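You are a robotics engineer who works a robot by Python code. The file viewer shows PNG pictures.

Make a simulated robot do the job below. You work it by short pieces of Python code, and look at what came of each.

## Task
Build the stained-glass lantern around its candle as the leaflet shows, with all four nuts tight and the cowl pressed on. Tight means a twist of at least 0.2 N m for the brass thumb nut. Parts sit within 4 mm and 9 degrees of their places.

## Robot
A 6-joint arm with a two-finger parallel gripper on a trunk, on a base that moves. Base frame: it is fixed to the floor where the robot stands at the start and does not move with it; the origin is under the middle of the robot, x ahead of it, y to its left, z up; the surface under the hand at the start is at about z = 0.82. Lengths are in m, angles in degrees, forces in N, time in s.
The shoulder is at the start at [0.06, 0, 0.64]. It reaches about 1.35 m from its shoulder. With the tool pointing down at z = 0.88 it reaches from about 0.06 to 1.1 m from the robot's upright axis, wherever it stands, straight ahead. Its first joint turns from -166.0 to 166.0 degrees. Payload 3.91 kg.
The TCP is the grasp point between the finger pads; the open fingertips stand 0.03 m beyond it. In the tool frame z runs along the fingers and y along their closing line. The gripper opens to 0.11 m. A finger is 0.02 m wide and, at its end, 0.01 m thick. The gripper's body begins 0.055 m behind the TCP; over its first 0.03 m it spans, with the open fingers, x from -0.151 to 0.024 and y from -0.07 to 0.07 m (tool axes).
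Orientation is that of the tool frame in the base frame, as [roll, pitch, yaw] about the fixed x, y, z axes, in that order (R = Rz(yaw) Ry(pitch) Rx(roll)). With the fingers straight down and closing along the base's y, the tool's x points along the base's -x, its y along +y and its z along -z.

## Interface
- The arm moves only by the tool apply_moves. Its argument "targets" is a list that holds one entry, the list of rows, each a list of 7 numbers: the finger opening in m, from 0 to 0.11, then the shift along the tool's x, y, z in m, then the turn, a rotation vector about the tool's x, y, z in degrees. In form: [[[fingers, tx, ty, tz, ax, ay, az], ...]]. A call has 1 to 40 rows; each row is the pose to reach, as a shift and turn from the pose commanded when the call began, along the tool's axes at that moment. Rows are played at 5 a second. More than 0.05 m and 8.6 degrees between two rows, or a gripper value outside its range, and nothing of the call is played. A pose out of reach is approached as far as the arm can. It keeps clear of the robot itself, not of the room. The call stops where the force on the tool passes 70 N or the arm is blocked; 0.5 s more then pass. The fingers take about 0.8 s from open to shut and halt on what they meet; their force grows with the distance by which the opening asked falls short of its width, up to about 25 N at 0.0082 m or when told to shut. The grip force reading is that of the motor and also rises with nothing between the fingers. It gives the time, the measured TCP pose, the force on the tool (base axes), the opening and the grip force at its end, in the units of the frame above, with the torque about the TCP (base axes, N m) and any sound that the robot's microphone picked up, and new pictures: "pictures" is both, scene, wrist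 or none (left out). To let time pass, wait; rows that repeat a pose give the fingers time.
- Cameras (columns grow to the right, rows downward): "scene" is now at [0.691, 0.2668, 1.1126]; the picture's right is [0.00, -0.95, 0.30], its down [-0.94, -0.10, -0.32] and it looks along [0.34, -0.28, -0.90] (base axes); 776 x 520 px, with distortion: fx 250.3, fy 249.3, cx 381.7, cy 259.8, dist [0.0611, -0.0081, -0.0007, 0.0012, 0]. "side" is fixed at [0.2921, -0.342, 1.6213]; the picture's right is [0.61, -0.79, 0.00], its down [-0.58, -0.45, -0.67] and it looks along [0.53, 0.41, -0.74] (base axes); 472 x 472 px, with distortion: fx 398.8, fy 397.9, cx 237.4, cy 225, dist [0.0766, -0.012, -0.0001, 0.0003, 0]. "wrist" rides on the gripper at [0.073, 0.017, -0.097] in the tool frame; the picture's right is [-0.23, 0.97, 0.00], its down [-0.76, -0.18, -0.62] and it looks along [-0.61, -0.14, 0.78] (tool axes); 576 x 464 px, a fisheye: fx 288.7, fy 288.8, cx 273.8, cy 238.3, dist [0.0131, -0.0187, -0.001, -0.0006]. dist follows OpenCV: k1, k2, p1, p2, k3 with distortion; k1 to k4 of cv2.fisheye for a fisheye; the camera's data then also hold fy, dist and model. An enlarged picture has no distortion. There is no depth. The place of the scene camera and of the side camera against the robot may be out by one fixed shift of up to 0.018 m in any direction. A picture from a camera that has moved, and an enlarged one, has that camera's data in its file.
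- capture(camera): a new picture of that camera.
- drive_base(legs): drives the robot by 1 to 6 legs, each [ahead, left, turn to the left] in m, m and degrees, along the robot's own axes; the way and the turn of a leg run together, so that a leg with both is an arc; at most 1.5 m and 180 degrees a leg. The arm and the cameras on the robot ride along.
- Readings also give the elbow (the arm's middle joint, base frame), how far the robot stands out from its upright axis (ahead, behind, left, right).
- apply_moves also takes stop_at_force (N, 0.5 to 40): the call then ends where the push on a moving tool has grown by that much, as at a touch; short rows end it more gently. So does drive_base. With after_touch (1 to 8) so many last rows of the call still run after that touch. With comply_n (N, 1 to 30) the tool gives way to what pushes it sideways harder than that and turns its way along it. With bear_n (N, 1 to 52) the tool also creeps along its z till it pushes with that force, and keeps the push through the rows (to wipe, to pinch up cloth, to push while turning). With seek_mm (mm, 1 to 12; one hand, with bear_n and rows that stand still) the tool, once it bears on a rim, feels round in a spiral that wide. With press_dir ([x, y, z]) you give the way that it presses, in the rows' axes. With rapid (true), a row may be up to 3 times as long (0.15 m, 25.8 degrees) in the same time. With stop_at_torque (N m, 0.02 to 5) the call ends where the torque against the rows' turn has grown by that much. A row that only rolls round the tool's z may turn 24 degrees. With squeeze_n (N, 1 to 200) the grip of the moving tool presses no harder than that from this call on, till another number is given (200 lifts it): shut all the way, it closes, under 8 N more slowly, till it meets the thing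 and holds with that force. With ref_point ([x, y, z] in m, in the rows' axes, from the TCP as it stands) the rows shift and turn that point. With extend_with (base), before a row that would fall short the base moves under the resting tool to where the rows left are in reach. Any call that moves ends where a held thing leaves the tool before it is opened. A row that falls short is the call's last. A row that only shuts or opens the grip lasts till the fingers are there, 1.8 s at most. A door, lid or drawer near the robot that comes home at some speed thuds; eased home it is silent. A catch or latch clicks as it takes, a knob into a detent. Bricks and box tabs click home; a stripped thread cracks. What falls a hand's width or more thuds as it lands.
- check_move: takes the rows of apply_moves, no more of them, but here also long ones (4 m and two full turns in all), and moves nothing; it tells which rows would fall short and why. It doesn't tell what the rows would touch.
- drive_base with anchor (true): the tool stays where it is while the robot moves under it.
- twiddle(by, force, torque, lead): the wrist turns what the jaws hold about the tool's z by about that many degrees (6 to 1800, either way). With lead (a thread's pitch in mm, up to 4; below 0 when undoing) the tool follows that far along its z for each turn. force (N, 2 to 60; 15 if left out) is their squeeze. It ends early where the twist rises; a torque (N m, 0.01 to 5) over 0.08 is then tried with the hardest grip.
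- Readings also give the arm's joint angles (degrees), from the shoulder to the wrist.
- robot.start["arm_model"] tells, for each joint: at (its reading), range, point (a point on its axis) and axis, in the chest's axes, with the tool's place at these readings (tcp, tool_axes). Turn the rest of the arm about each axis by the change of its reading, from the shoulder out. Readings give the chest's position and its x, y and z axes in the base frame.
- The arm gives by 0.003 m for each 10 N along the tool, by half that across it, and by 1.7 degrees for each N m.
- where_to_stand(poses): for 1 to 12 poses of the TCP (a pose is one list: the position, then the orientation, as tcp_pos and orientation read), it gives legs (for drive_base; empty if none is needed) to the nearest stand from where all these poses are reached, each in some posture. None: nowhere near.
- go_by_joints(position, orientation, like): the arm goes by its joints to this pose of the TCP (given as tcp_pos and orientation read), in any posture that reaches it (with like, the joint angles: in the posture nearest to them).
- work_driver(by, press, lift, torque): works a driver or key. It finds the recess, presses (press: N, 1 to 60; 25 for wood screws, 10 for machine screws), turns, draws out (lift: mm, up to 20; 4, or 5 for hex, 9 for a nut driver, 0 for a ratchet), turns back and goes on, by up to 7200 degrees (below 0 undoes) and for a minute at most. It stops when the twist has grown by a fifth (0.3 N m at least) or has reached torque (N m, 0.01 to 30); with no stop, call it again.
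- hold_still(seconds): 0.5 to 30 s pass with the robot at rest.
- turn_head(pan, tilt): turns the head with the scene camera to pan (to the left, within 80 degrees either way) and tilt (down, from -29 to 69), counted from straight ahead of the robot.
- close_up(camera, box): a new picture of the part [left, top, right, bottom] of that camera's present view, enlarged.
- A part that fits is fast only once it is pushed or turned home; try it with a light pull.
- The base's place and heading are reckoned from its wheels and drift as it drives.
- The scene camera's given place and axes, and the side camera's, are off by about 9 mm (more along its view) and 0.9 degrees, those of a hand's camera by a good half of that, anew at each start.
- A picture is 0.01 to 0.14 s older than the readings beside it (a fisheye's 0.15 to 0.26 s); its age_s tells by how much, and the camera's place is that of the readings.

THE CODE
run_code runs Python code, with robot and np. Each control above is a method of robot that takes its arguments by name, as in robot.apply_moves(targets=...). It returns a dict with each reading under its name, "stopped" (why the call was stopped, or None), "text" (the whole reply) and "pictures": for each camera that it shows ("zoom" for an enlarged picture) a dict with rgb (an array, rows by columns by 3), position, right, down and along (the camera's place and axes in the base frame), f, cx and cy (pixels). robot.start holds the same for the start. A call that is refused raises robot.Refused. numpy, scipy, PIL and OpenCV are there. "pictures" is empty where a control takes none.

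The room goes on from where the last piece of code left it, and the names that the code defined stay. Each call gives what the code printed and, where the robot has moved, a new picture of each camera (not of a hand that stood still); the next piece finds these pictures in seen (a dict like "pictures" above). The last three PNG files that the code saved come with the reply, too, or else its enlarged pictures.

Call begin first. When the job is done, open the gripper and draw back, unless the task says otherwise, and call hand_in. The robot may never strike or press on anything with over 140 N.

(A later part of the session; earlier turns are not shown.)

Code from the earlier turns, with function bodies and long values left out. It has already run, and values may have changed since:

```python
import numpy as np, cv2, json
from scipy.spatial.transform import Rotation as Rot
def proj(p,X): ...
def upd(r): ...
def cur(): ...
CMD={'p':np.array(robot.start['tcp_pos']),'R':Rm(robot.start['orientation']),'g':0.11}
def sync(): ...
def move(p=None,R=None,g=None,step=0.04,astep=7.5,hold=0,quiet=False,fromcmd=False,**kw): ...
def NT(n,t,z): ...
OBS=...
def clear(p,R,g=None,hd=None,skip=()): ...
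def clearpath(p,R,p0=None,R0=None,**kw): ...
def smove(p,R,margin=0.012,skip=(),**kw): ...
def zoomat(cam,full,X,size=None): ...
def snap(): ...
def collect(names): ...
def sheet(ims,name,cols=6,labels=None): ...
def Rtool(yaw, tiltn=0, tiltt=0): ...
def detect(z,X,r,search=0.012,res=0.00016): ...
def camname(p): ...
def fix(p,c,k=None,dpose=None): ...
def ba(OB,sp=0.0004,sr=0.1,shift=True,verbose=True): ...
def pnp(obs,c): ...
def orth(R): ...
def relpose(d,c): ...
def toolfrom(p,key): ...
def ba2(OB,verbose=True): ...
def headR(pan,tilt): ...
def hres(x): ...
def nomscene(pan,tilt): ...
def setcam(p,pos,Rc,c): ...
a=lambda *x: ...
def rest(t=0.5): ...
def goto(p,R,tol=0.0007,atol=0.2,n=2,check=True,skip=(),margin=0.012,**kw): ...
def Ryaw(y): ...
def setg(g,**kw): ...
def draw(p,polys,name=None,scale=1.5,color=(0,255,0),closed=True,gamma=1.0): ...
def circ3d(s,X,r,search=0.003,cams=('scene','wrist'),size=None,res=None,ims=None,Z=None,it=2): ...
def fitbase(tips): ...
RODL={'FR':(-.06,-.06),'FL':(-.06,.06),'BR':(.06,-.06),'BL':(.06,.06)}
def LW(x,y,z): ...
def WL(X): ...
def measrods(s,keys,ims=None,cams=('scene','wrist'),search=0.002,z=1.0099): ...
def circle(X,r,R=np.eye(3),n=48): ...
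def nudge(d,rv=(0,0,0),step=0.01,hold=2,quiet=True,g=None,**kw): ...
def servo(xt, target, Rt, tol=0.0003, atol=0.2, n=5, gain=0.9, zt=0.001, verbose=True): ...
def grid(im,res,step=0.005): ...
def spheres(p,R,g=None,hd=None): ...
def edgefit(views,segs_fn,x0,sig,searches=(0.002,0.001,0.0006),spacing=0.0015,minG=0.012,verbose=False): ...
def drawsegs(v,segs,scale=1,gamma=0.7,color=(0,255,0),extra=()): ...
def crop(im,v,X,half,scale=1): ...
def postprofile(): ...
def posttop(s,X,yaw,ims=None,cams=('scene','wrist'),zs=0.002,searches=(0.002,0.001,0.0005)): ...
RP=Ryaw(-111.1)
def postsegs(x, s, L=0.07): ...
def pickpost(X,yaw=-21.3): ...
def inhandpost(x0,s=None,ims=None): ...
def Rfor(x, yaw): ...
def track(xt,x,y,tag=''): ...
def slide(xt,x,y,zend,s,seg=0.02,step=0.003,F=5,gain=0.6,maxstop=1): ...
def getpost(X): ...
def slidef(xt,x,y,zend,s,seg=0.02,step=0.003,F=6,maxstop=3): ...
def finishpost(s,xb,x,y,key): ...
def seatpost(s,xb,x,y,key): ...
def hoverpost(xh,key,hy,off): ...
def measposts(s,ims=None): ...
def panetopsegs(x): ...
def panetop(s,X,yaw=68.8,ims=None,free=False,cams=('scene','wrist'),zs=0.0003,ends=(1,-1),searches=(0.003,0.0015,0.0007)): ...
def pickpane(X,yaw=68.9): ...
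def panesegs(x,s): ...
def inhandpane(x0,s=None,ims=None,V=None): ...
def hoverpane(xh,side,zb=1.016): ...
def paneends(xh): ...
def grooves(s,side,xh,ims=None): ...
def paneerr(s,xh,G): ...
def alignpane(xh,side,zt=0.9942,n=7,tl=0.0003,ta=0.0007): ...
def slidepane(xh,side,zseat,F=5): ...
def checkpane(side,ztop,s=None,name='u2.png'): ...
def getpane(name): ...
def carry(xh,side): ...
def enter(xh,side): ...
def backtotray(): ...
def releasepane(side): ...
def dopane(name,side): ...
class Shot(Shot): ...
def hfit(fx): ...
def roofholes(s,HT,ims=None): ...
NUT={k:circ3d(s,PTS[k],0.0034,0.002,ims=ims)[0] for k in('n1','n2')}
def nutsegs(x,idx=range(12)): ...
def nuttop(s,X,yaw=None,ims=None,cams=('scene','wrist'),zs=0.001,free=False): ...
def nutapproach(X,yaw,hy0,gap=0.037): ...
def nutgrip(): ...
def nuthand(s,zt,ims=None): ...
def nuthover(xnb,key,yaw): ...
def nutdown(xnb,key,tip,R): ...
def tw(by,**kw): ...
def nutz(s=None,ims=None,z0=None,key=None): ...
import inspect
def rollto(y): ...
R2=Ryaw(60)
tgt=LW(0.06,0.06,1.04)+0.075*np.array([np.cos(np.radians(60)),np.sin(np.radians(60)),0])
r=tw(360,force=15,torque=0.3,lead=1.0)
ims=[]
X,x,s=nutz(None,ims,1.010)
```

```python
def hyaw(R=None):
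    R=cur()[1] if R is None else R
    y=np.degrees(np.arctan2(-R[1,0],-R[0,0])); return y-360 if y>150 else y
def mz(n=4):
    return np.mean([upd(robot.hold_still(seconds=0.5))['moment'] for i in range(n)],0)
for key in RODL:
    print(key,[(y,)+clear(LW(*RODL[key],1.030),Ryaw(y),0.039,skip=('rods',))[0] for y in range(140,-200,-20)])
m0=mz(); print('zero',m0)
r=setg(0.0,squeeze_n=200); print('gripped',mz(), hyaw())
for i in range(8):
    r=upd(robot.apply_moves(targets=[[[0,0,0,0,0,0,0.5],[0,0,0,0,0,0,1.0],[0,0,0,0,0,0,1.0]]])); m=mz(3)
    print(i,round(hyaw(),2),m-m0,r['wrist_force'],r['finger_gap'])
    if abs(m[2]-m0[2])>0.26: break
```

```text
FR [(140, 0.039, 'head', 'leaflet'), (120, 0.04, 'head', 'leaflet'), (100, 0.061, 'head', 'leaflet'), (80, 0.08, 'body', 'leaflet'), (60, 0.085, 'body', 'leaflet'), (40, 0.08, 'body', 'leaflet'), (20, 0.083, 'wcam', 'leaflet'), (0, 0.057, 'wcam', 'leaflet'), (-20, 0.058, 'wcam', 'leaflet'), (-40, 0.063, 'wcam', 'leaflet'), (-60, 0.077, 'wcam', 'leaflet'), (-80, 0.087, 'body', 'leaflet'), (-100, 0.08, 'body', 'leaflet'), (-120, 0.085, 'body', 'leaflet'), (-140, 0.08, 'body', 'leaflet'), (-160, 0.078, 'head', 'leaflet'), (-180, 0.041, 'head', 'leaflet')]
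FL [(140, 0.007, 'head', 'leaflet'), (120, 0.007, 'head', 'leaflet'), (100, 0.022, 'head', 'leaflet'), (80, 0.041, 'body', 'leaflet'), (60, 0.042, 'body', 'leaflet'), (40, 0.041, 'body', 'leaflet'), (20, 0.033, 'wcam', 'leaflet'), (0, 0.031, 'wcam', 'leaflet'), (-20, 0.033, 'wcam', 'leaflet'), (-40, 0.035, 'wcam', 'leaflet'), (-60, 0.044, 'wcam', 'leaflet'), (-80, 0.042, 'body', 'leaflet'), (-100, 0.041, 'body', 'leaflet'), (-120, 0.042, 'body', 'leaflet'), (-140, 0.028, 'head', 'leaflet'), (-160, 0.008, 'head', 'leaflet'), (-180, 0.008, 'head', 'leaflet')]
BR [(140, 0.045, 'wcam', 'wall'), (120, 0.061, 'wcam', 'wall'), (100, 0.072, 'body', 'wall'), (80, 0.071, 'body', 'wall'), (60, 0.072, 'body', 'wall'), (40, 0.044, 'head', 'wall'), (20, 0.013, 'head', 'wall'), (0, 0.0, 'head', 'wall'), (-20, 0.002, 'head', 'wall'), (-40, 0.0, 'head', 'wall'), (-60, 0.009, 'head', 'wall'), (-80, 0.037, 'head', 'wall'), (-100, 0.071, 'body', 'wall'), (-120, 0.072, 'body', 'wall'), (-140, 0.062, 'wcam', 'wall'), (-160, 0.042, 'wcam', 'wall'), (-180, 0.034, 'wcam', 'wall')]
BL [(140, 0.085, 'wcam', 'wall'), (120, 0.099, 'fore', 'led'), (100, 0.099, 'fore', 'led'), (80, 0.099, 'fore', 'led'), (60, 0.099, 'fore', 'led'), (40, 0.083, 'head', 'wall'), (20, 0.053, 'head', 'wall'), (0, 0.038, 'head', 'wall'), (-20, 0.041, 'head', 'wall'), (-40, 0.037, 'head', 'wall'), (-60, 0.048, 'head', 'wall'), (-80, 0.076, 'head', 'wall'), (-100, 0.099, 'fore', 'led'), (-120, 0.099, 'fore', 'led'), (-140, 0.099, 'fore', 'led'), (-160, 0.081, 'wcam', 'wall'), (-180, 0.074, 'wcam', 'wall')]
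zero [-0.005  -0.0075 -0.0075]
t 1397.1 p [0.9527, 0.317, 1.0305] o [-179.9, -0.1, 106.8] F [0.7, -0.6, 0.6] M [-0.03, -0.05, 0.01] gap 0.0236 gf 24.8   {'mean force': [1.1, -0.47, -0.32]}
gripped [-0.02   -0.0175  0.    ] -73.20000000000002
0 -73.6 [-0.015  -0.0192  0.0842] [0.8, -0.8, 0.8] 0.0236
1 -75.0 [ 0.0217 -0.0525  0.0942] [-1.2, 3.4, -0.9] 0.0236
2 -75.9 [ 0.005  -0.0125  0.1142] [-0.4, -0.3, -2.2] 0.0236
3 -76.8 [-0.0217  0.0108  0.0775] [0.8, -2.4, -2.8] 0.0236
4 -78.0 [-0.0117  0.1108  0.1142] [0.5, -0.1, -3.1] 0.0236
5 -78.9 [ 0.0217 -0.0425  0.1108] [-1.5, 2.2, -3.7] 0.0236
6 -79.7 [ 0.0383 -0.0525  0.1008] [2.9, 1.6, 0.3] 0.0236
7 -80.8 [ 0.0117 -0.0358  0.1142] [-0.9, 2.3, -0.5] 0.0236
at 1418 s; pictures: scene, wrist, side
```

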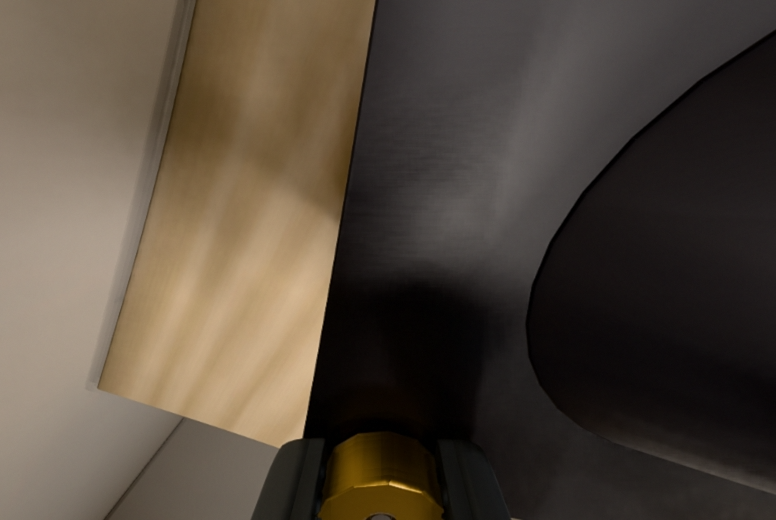

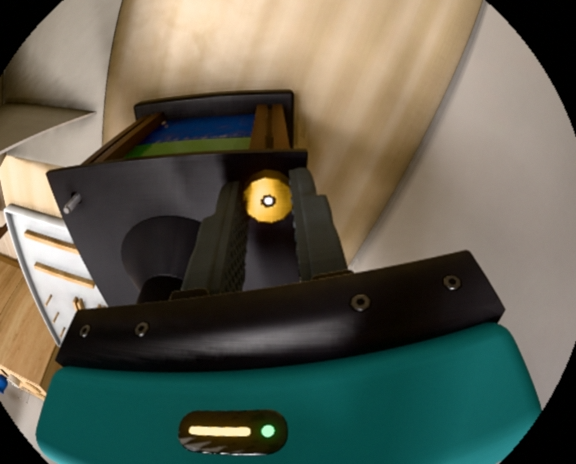

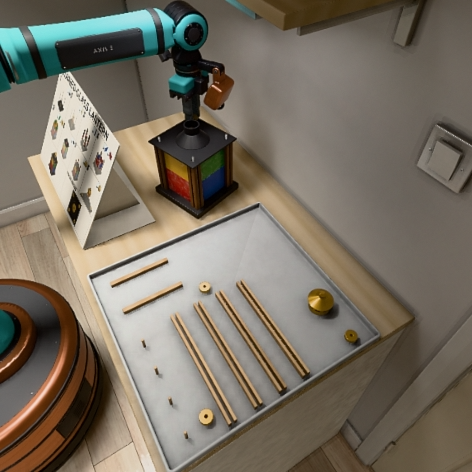

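```python
ims=[]; X,x,s=nutz(None,ims,1.0105); sheet(ims,'s.png'); print(hyaw(), r['grasp_force'], WL(s.p)*1000)
print(measrods(s,['FL','FR'],None,cams=('wrist',)) if 0 else '')
```

```text
nut in hand [-0.0063 -0.3316 19.8757] [20.1508  0.0122] 0.07939982480239138 72 41
   nut top at [  59.97   59.65 1010.65]
-80.80000000000001 25.0 [  60.235    59.5934 1030.5302]
at 1418 s; pictures: scene, wrist, side, s.png
```

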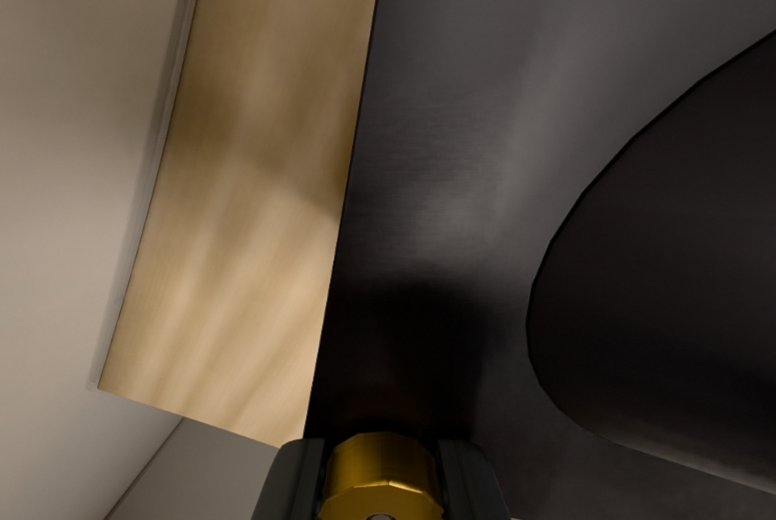

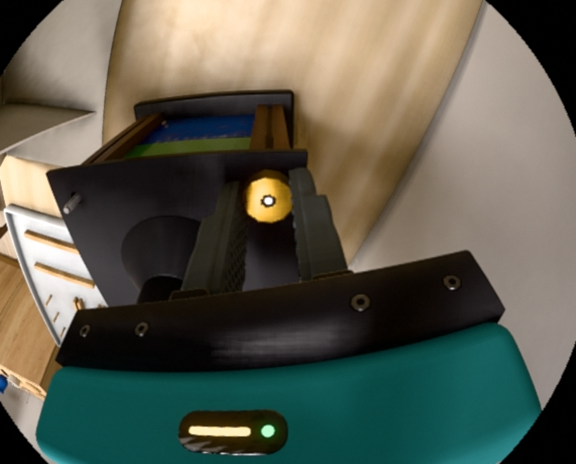

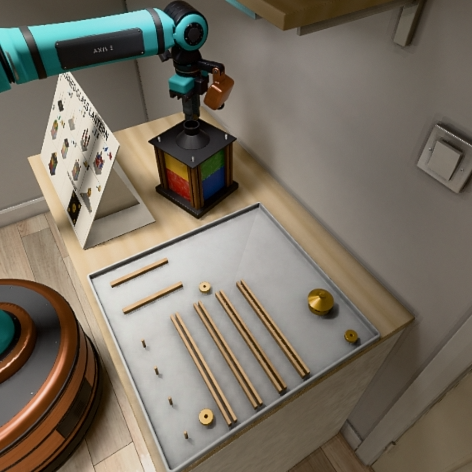

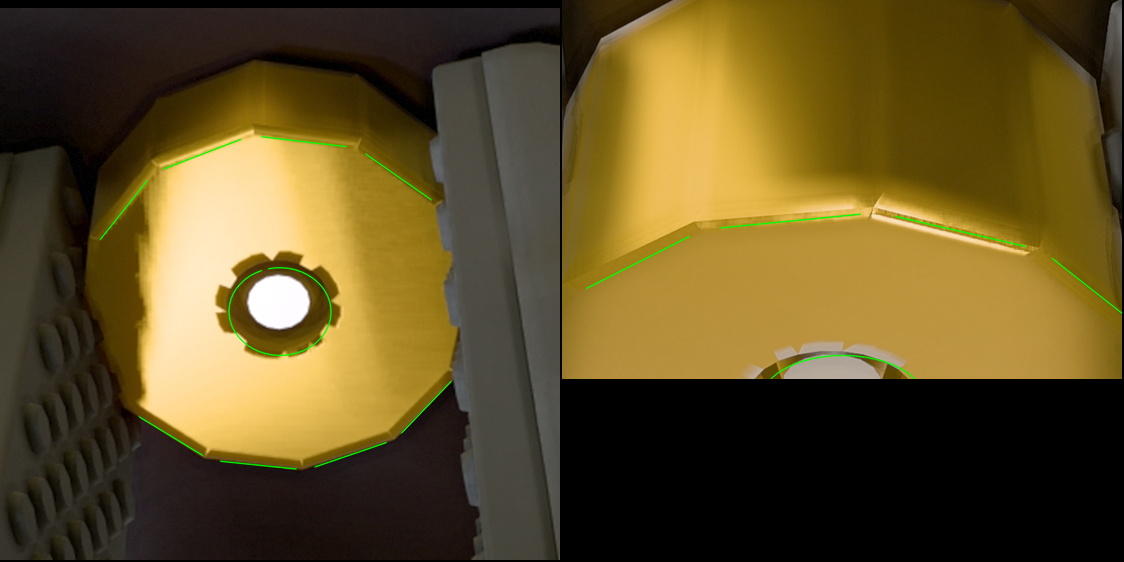

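```python
for i in range(12):
    r=upd(robot.apply_moves(targets=[[[0,0,0,0,0,0,1.5],[0,0,0,0,0,0,3.0]]])); m1=np.array(r['moment']); m=mz(2)
    print(i,round(hyaw(),2),m1[2],(m-m0).round(3),r['wrist_force'],r['finger_gap'],[k for k in r if 'sound' in k or 'heard' in k])
    if abs(m[2]-m0[2])>0.24: break
ims=[]; X,x,s=nutz(None,ims,1.0105); sheet(ims,'s.png')
```

```text
0 -83.8 0.28 [ 0.01  -0.042  0.098] [-0.8, 1.6, 0.2] 0.0236 []
1 -87.1 0.26 [-0.02  -0.052  0.098] [-1.2, 1.8, -3.2] 0.0236 []
2 -89.8 0.24 [-0.035 -0.003  0.148] [0.0, -2.0, -0.1] 0.0236 []
3 -93.2 0.3 [-0.01  -0.012  0.138] [-0.2, 0.6, 0.4] 0.0236 []
4 -95.8 0.29 [-0.005 -0.022  0.128] [-1.0, 1.4, -0.2] 0.0236 []
5 -98.9 0.28 [ 0.015 -0.052  0.118] [-0.5, 0.9, 0.7] 0.0237 []
6 -102.0 0.31 [ 0.035 -0.038  0.153] [-1.1, 0.6, 0.2] 0.0237 []
7 -105.0 0.28 [-0.01  -0.022  0.168] [-0.2, 1.1, -0.1] 0.0237 []
8 -107.8 0.27 [-0.02  -0.012  0.138] [-0.7, 0.1, -0.5] 0.0237 []
9 -111.0 0.34 [0.005 0.022 0.168] [-0.9, 1.0, -2.3] 0.0237 []
10 -113.7 0.32 [-0.015 -0.008  0.143] [-0.3, 0.3, 0.4] 0.0237 []
11 -116.9 0.4 [-0.01   0.012  0.148] [0.3, -0.2, -0.3] 0.0237 []
nut in hand [-0.1042 -0.3388 20.1241] [18.86    0.0122] 0.05934236360690142 75 53
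   nut top at [  59.86   59.77 1010.48]
at 1442 s; pictures: scene, wrist, side, s.png
```

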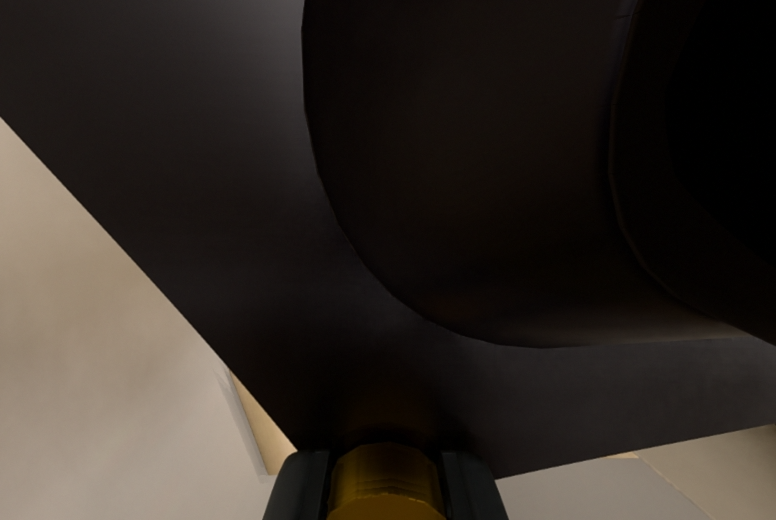

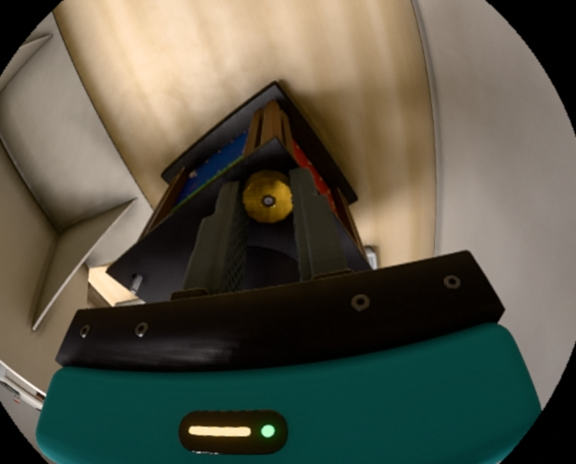

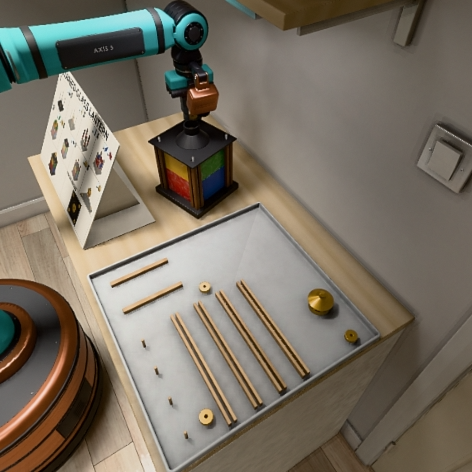

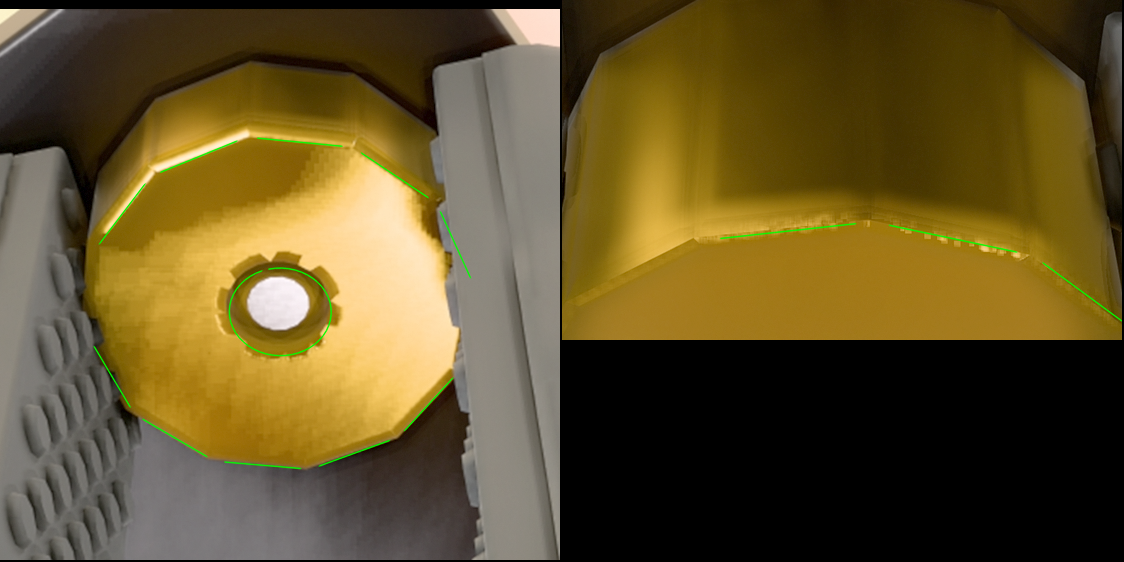

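```python
r=setg(0.039)
nudge([0,0,0.03],step=0.006,stop_at_force=4)
p,R=cur(); move([p[0],p[1],1.10],R,step=0.02,quiet=True)
smove(NT(0.68,0.36,1.105),RP,quiet=True)
smove(NT(0.60,0.20,1.03),RP,g=0.06,hold=2)
s=Shot()
for nm,X in dict(n2=np.r_[0.6438,0.0211,0.84],n3=NT(0.46,0,0.84),n4=NT(0.81,0.03,0.84),cowl=NT(0.78,0.10,0.85)).items(): print(nm,X,proj(s.s,X),proj(s.w,X))
print(NUT)
```

```text
t 1442.9 p [0.9524, 0.3171, 1.0312] o [179.8, 0.1, 63.1] F [-0.1, -0.1, 0.0] M [0.03, 0.05, 0.01] gap 0.0393 gf 0.0   {'mean force': [0.1, -0.18, -0.24]}
t 1450.3 p [0.6346, -0.0389, 1.0292] o [-179.7, 0.1, 69.1] F [-1.1, -0.1, -0.7] M [0.04, 0.04, -0.01] gap 0.0603 gf 0.1   {'mean force': [-0.25, -0.21, -0.27]}
n2 [0.6438 0.0211 0.84  ] [394.5884 309.9295] [243.6619  61.9175]
n3 [ 0.4265 -0.1723  0.84  ] [ 685.5729 -128.8424] [203.5988 274.692 ]
n4 [ 0.7623 -0.2756  0.84  ] [-10.8682 -78.0912] [443.5326 220.3427]
cowl [ 0.7607 -0.1995  0.85  ] [89.6536 85.1876] [433.8023 181.9045]
{'n1': array([0.6956, 0.0243, 0.84  ]), 'n2': array([0.6439, 0.0212, 0.8403])}
at 1451 s; pictures: scene, wrist, side
```

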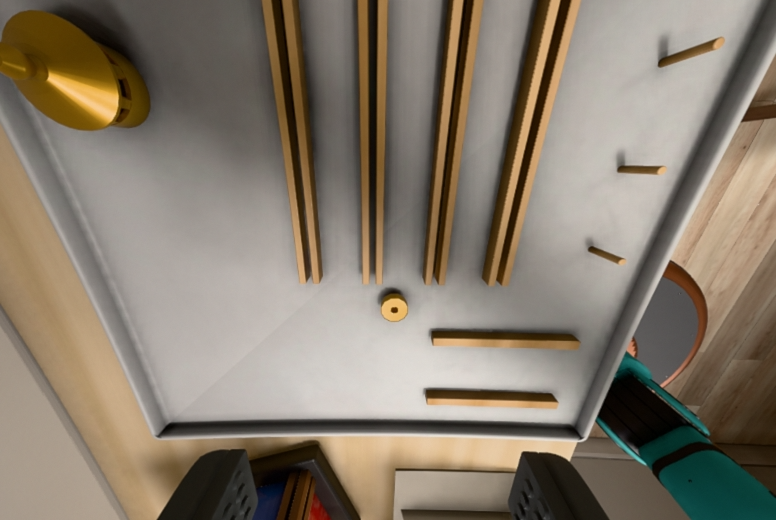

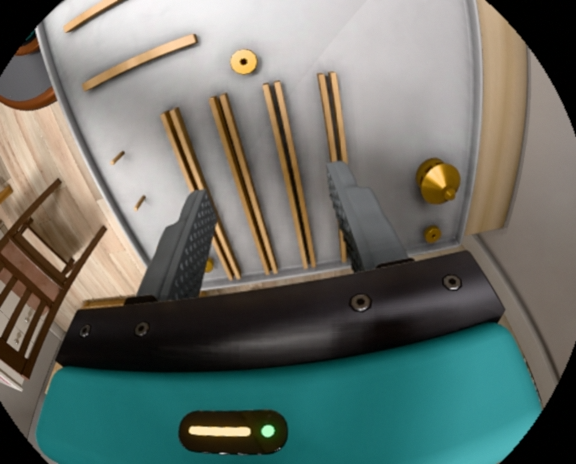

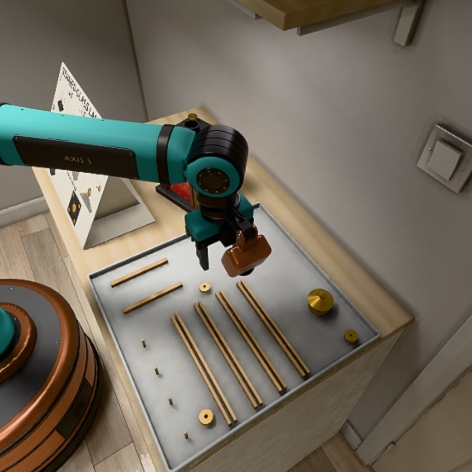

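```python
goto([0.6438,0.0211,0.93],RP,g=0.037,n=1)
s=Shot(); ims=[]; x,e,n=nuttop(s,np.r_[0.6438,0.0211,0.8402],None,ims); print(x,e,n)
assert np.linalg.norm(x[:2]-[0.6438,0.0211])<0.002
s,Xn=nutapproach(x[:3],x[3],-111.1); print(Xn,hyaw())
```

```text
t 1452.7 p [0.6436, 0.0214, 0.9302] o [179.9, 0.0, 68.9] F [-1.1, 0.9, -0.3] M [0.0, 0.03, 0.0] gap 0.0373 gf 0.1   {'mean force': [-0.1, -0.46, 0.24]}
[ 0.6438  0.021   0.8401 10.0085  0.0123] 0.0644518149348436 142
t 1454.9 p [0.6455, 0.0209, 0.8941] o [180.0, -0.1, 70.0] F [0.4, -0.3, 0.7] M [0.02, -0.01, -0.02] gap 0.0373 gf 0.1   {'mean force': [0.38, -0.12, 0.36]}
check [ 0.6439  0.0211  0.8402 10.3222  0.0123] 0.12375614237161228 72
  servo [ 1.57  1.49 -3.42] [-0.12  0.02 -0.03]
  servo [ 0.44  0.87 -0.95] [-0.09  0.03 -0.04]
  servo [ 0.58  0.67 -0.45] [-0.09  0.03 -0.04]
  servo [-0.26 -0.28  0.5 ] [-0.11  0.04 -0.03]
[0.6439 0.0211 0.8401] -110.0
at 1462 s; pictures: scene, wrist, side, s.png
```

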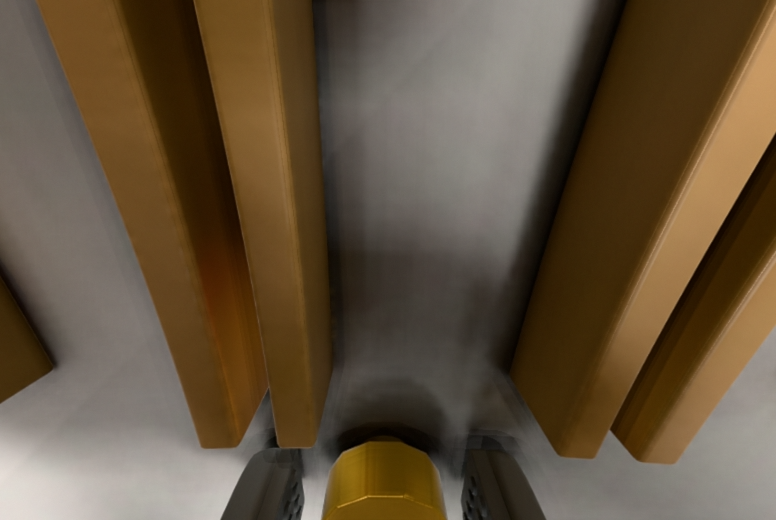

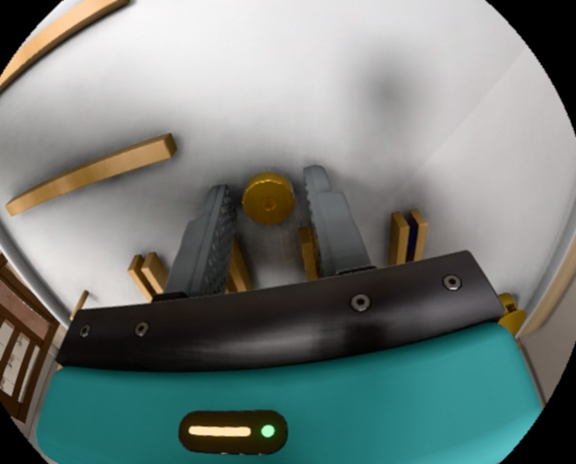

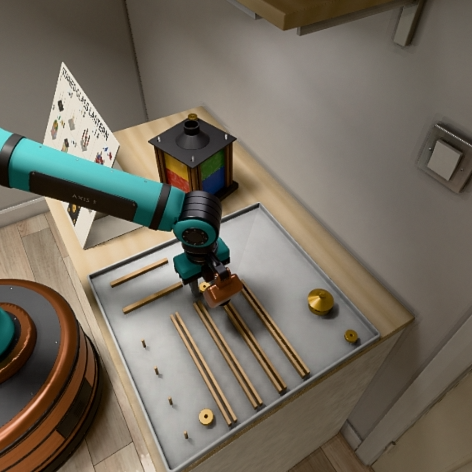

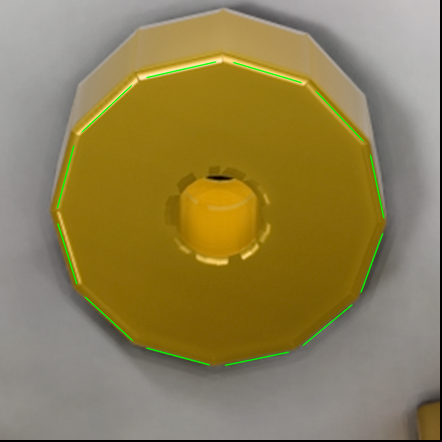

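```python
zt,Rg=nutgrip(); s=Shot(); ims=[]; xn=nuthand(s,zt,ims); sheet(ims,'s2.png')
xnb=np.r_[xn[0]+0.0003,xn[1],xn[2]+0.0155]; print(xnb)
s,tip,R=nuthover(xnb,'FR',20); print(WL(tip)*1000)
```

```text
t 1463.1 p [0.6439, 0.022, 0.8579] o [-180.0, 0.3, 70.0] F [0.8, -0.1, 0.3] M [0.0, 0.0, 0.02] gap 0.0234 gf 24.8   {'mean force': [-0.16, 0.12, -0.17]}
nut in hand [-1.1143 -0.2831 19.0444] [8.25   0.0121] 0.04590202490725114 70 57
[-0.0008 -0.0003  0.0345]
t 1475.5 p [0.8262, 0.2042, 1.0662] o [179.7, 0.1, -159.8] F [0.4, 0.2, -0.8] M [0.01, 0.02, 0.02] gap 0.0234 gf 24.5   {'mean force': [-0.24, -0.11, -0.39]}
FR off mm [-0.13 -0.1   0.36] e 0.23 r 1.96
[ -60.1323  -60.1026 1010.2606]
at 1476 s; pictures: scene, wrist, side, s2.png, s.png
```

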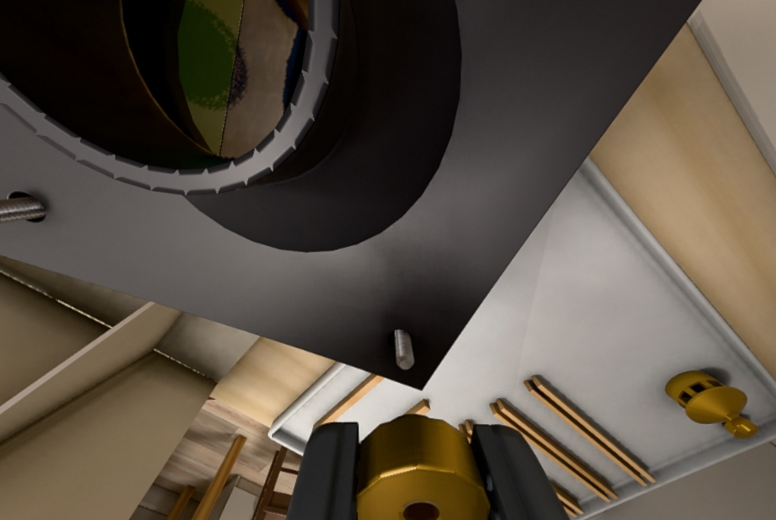

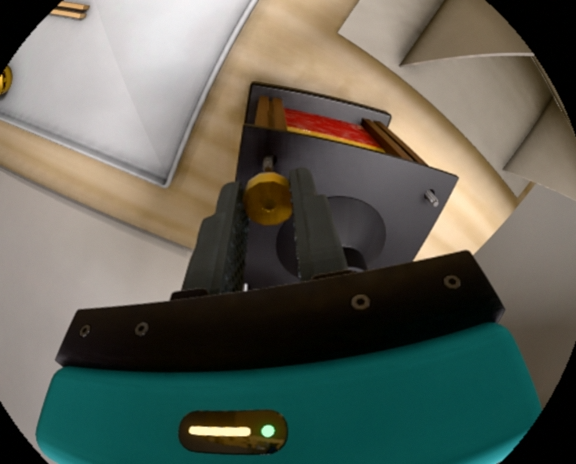

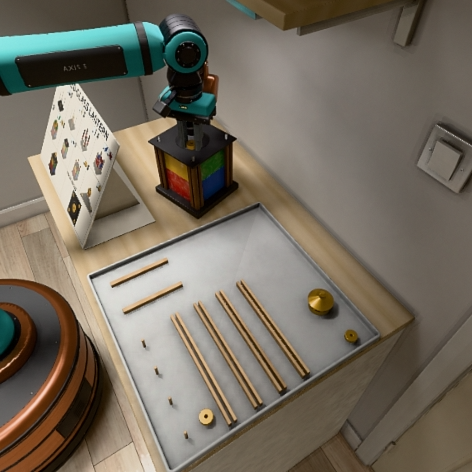

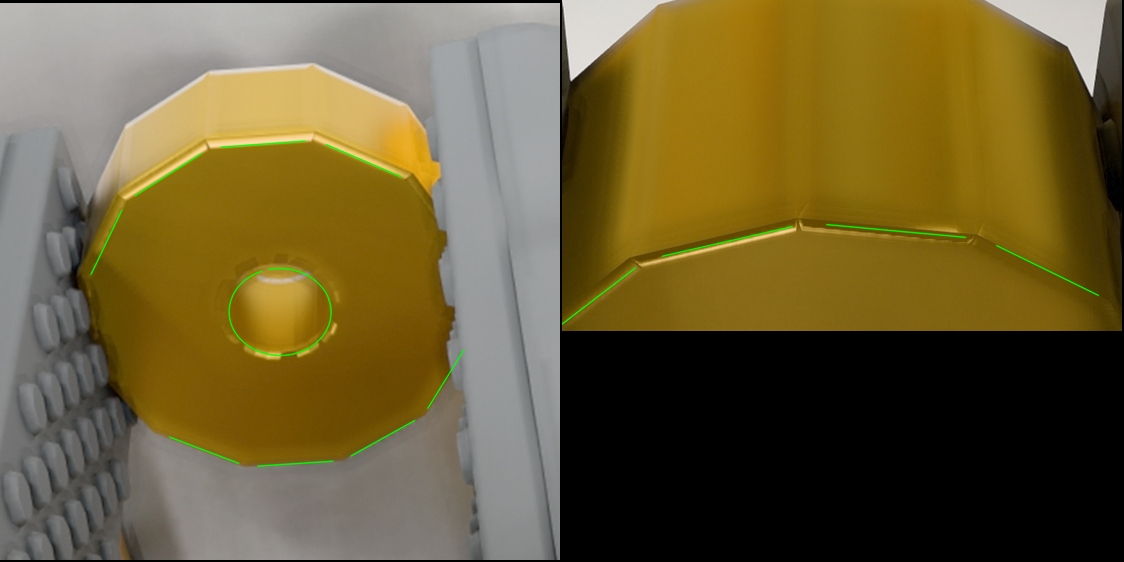

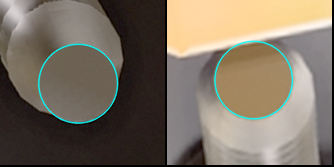

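```python
s,b,x,y=nutdown(xnb,'FR',tip,R); print(b); ims=[]; X,xx,s=nutz(None,ims,s.world([0,0,xn[2]])[2]); sheet(ims,'s.png')
```

```text
servo [-0.34  0.71 -2.16] [-0.26  0.02 -0.21]
  servo [ 0.51  1.24 -0.48] [0.16 0.14 0.31]
  servo [-0.69 -0.38  0.6 ] [ 0.08  0.08 -0.2 ]
  servo [ 0.05 -0.1  -0.29] [ 0.1   0.1  -0.19]
t 1487.8 p [0.8254, 0.2034, 1.033] o [-180.0, 0.1, -159.8] F [1.3, -0.7, -0.2] M [0.02, -0.05, 0.0] gap 0.0234 gf 25.4 STOP: stopped in row 24: the force on the tool changed by as much as was asked; the commanded pose now lies on the row's line, as far along as the tool got {}
 part at (0.22, -0.32) z 0.9991 o [-179.9     0.14 -159.77] F [1.49, 0.57, -0.19] M [0.02, -0.03, 0.0]
[-0.0598 -0.0604  0.9991]
nut in hand [-0.6469 -0.3655 19.1657] [7.8891 0.0124] 0.049315182231483644 72 52
   nut top at [ -60.01  -60.5  1014.46]
at 1489 s; pictures: scene, wrist, side, s.png
```

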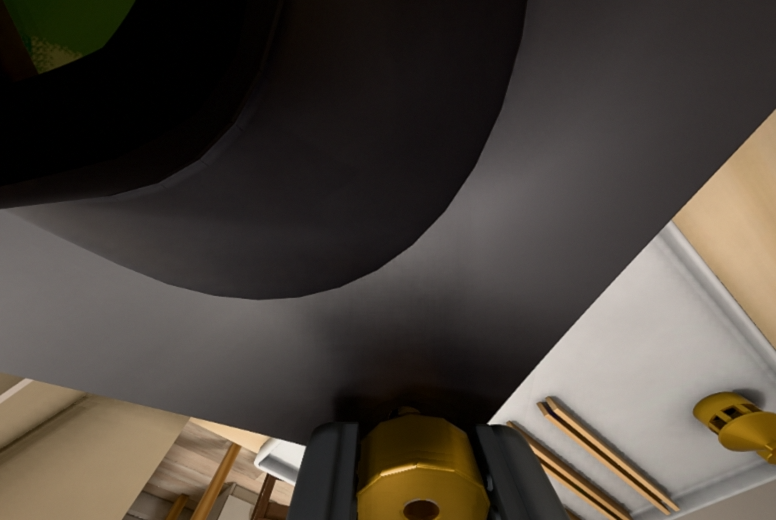

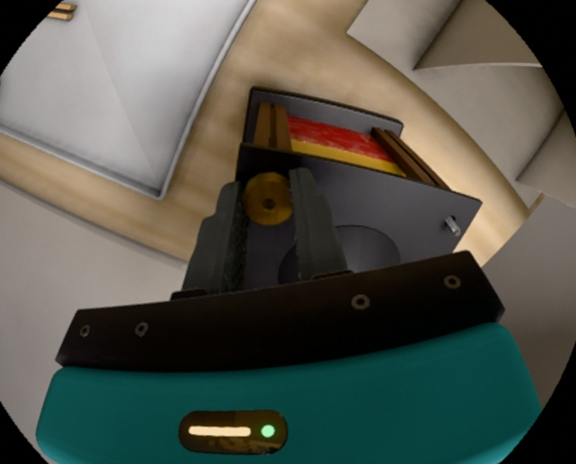

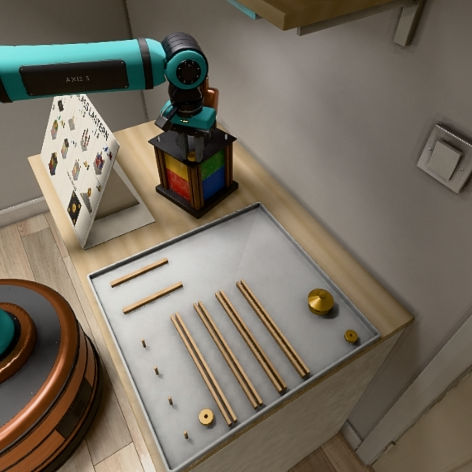

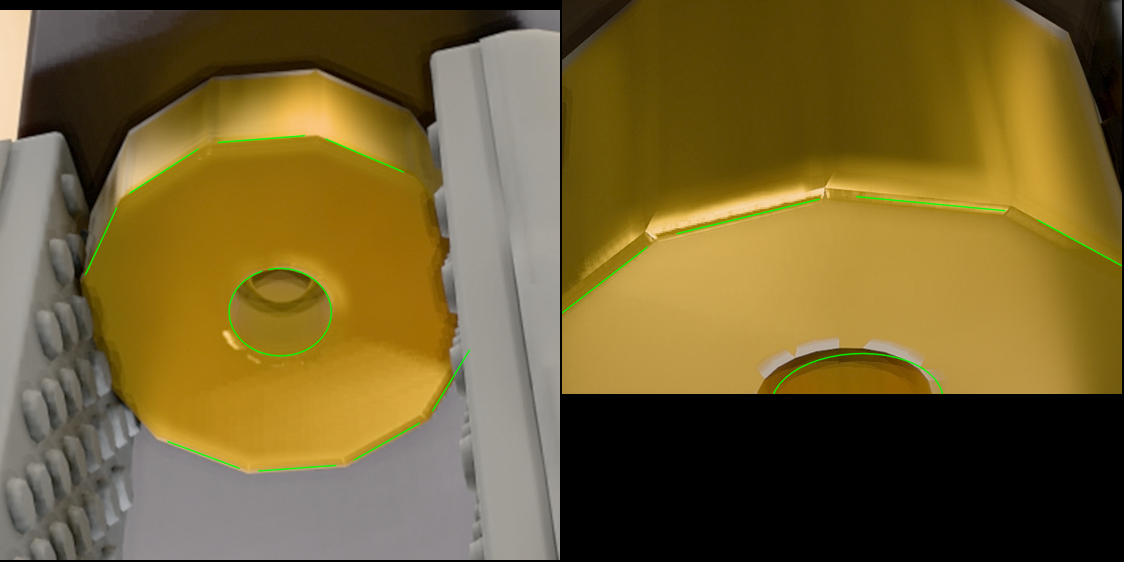

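```python
def rollrows(A,off,y0,y1,z0,z1,g,da=8.0):
    sync(); p0,R0=CMD['p'],CMD['R']; n=int(np.ceil(abs(y1-y0)/da)); rows=[]
    for i in range(1,n+1):
        R=Ryaw(y0+(y1-y0)*i/n); p=np.r_[A[:2],z0+(z1-z0)*i/n]-R@np.r_[off[:2],0]
        rows.append([g]+list(R0.T@(p-p0))+list(np.degrees(Rot.from_matrix(R0.T@R).as_rotvec())))
    return rows
def roll(A,off,y1,z1,g,da=8.0,hold=0,**kw):
    y0=hyaw(); z0=cur()[0][2]; rows=rollrows(A,off,y0,y1,z0,z1,g,da); rows+=[rows[-1]]*hold
    r=upd(robot.apply_moves(targets=[rows],**kw)); CMD['g']=g; sync(); return r
OFF=np.array([0,-0.00025])
def rep(tag,r): print('  %s yaw %.1f at'%(tag,hyaw()),(WL(cur()[0])*1000).round(1),'F',r['wrist_force'],'M',r['moment'],'gap',r['finger_gap'],r['stopped'] or '',[l for l in r['text'].split('\n') if 'sound' in l or 'hear' in l or 'micro' in l])
def grip(g,**kw):
    r=upd(robot.apply_moves(targets=[[[g,0,0,0,0,0,0]]*2],**kw)); CMD['g']=g; return r
def stroke(A,y0,y1,z,tq=0.2,sq=15):
    if cur() and CMD['g']<0.03: grip(0.035)
    r=roll(A,OFF,y0,z,0.035,hold=2); 
    for k in range(2):
        p,R=cur(); d=np.r_[A[:2],z]-(p+R@np.r_[OFF,0])
        if np.abs(d).max()<0.0006: break
        r=nudge(d*0.7)
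    rep('back',r)
    r=grip(0.0,squeeze_n=sq); assert 0.021<r['finger_gap']<0.027,r['text']
    r=roll(A,OFF,y1,z-(y0-y1)/360*0.001,0.0,stop_at_torque=tq); rep('turn',r)
    return r
A=LW(-0.0601,-0.0602,0)
r=roll(A,xx[:2],-100,cur()[0][2]-0.0006,0.0,stop_at_torque=0.2); rep('first',r)
X,xx,s=nutz(None,None,1.014)
for i in range(3):
    r=stroke(A,20,-100,X[2]+0.0195); X,xx,s=nutz(None,None,X[2])
    if r['stopped']: break
```

```text
first yaw -100.1 at [ -59.2  -57.9 1033.6] F [1.1, 0.5, -2.3] M [-0.01, -0.03, 0.04] gap 0.0234  []
nut in hand [-0.6343 -0.3921 19.0834] [7.5884 0.0125] 0.04421349643215843 77 59
   nut top at [ -60.09  -59.3  1014.49]
  back yaw 19.9 at [ -61.1  -60.7 1033.7] F [0.0, -0.3, -0.6] M [-0.01, 0.0, 0.0] gap 0.0353  []
  turn yaw -99.7 at [ -59.5  -59.4 1035. ] F [-4.1, 4.2, 0.7] M [0.03, 0.03, 0.01] gap 0.025  []
nut in hand [-0.6646 -0.4205 19.5588] [9.0017 0.0122] 0.06342596889863106 77 61
   nut top at [ -60.06  -59.93 1014.54]
  back yaw 19.7 at [ -58.8  -60.4 1033.6] F [0.2, 0.4, -0.9] M [-0.03, 0.02, -0.01] gap 0.0348  []
  turn yaw -100.0 at [ -59.7  -58.6 1033.6] F [5.7, 2.1, 0.8] M [0.04, -0.03, 0.04] gap 0.0232  []
nut in hand [-1.2086 -0.1834 18.8935] [-6.17    0.0124] 0.03705895070717199 61 49
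   nut top at [ -59.98  -59.22 1014.83]
  back yaw 20.2 at [ -60.4  -58.  1035.3] F [0.7, -0.6, 0.1] M [0.0, -0.02, -0.01] gap 0.0345  []
  turn yaw -99.6 at [ -60.1  -59.7 1033.5] F [1.5, 0.6, 0.0] M [0.0, -0.05, -0.02] gap 0.0234  []
nut in hand [-0.0333 -0.4161 20.4978] [5.8442 0.0122] 0.07187482830063262 77 58
   nut top at [ -60.56  -59.68 1013.32]
at 1529 s; pictures: scene, wrist, side, 2707_zoom.png, 2717_zoom.png, 2718_zoom.png
```

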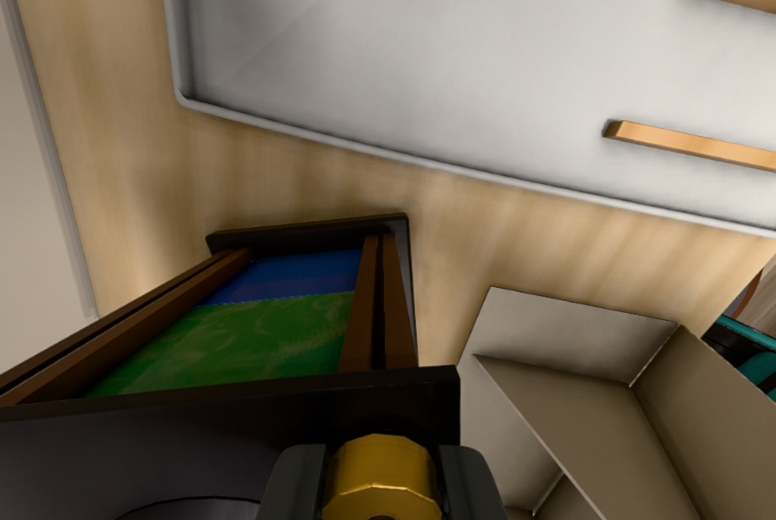

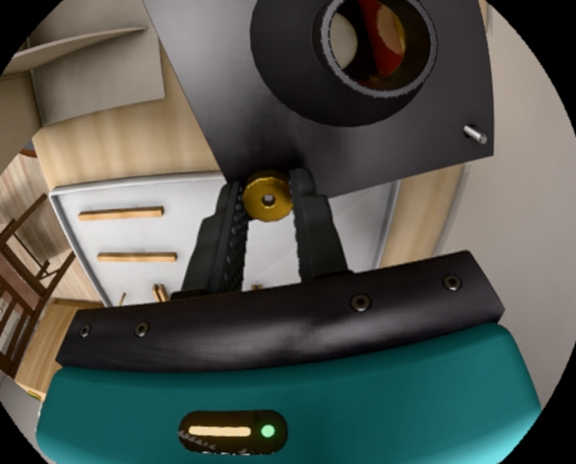

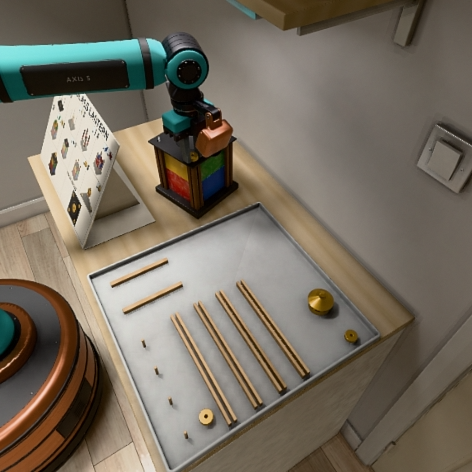

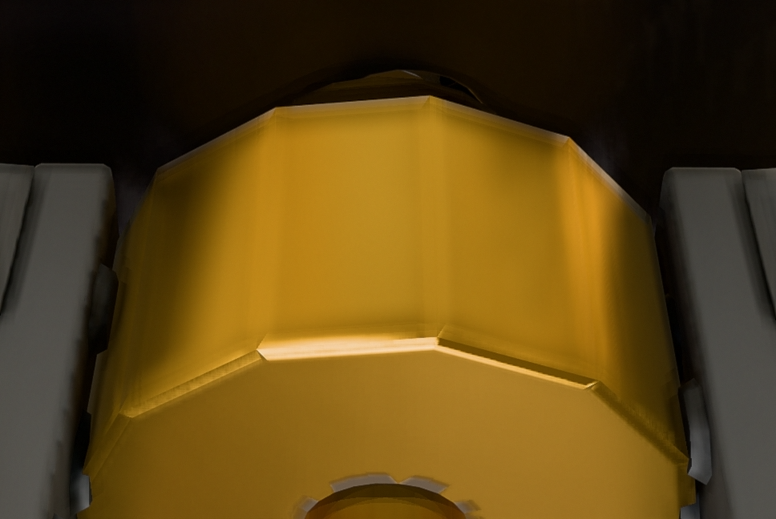

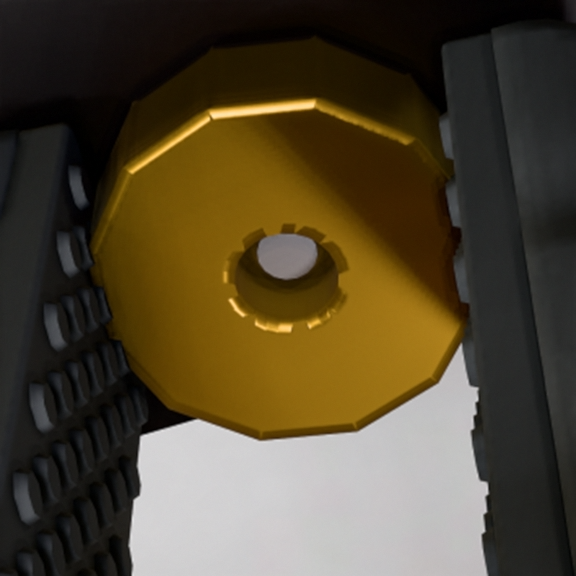

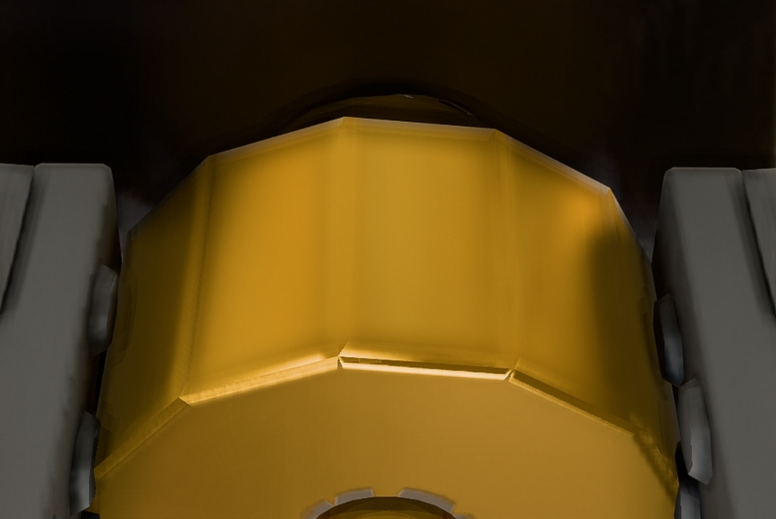

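```python
zc=1.0133
for i in range(8):
    r=stroke(A,20,-100,zc+0.0195,tq=0.15); zc-=0.00033; X,xx,s=nutz(None,None,zc)
    if r['stopped']: break
```

```text
back yaw 19.6 at [ -58.5  -59.5 1031.9] F [0.5, 0.3, -0.5] M [-0.01, 0.04, -0.04] gap 0.0345  []
  turn yaw -99.9 at [ -60.   -61.9 1032.6] F [0.2, -0.3, -1.9] M [0.02, 0.0, 0.0] gap 0.0237  []
nut in hand [ 1.0818 -0.35   18.9202] [-8.4599  0.0122] 0.044479757202287314 74 58
   nut top at [ -60.33  -60.22 1013.35]
  back yaw 20.0 at [ -59.4  -60.4 1032.6] F [-0.1, 0.2, 0.3] M [0.0, 0.0, -0.02] gap 0.0344  []
  turn yaw -100.1 at [ -61.3  -59.3 1031.8] F [-3.6, -0.9, -0.5] M [-0.04, 0.03, 0.05] gap 0.0247  []
nut in hand [ 0.0519 -0.3625 19.0395] [21.6954  0.0121] 0.044687258515623426 70 57
   nut top at [ -60.81  -59.73 1012.69]
  back yaw 20.2 at [ -60.1  -60.6 1034. ] F [0.3, 0.4, -1.3] M [-0.04, 0.02, 0.0] gap 0.0349  []
  turn yaw -100.2 at [ -60.9  -60.3 1033.3] F [-3.5, 0.1, 3.9] M [-0.04, 0.04, 0.03] gap 0.0238  []
nut in hand [ 0.3416 -0.4793 20.0909] [7.8408 0.0122] 0.07743680744771002 77 54
   nut top at [ -60.83  -59.96 1012.64]
  back yaw 20.1 at [ -59.7  -59.4 1033.1] F [0.3, -0.5, -0.2] M [-0.03, 0.01, -0.03] gap 0.0345  []
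  turn yaw -99.8 at [ -60.6  -60.7 1032.6] F [-4.5, 1.0, 0.2] M [0.03, 0.1, 0.09] gap 0.0242  []
nut in hand [ 1.6639 -0.3606 19.2872] [16.8632  0.0122] 0.04828783482584961 68 56
   nut top at [ -60.41  -59.66 1012.39]
  back yaw 20.1 at [ -60.4  -59.2 1033. ] F [-0.8, 0.6, -0.2] M [0.0, -0.03, -0.01] gap 0.0347  []
  turn yaw -99.6 at [ -60.1  -59.8 1031.1] F [-4.1, 2.5, 2.3] M [0.01, 0.07, 0.05] gap 0.025  []
nut in hand [ 0.5067 -0.4113 19.1262] [22.3978  0.0122] 0.052361833589463905 69 54
   nut top at [ -60.46  -59.63 1011.9 ]
  back yaw 19.5 at [ -60.3  -58.8 1031.6] F [0.0, 0.0, -0.1] M [-0.01, -0.01, 0.03] gap 0.0351  []
  turn yaw -99.7 at [ -60.2  -59.1 1031.4] F [-2.2, 8.5, -0.8] M [0.22, 0.0, 0.01] gap 0.0236  []
nut in hand [-0.7253 -0.4092 19.4775] [6.5366 0.0125] 0.03241196531825688 76 58
   nut top at [ -60.65  -59.58 1011.56]
  back yaw 20.1 at [ -60.2  -60.9 1029.3] F [1.1, 0.1, 0.0] M [0.02, -0.01, 0.0] gap 0.0344  []
  turn yaw -99.7 at [ -59.8  -60.5 1029.5] F [-1.0, 2.0, -0.5] M [0.01, -0.04, 0.05] gap 0.025  []
nut in hand [-0.0084 -0.3069 18.9802] [7.6223 0.0122] 0.06129575782561498 70 55
   nut top at [ -60.4   -60.33 1010.91]
  back yaw 19.9 at [ -61.7  -60.9 1030.1] F [0.1, 0.7, -0.1] M [-0.01, -0.01, 0.01] gap 0.0349  []
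  turn yaw -98.1 at [ -59.8  -61.  1029.7] F [0.1, -1.6, 0.7] M [0.01, 0.05, -0.1] gap 0.0234 stopped in row 15: the torque grew by the amount asked; the commanded pose is now the measured one []
nut in hand [ 1.1903 -0.4082 18.6269] [-8.0476  0.0122] 0.06519030908324515 73 61
   nut top at [ -60.54  -59.97 1010.89]
at 1625 s; pictures: scene, wrist, side, 2796_zoom.png, 2806_zoom.png, 2807_zoom.png
```

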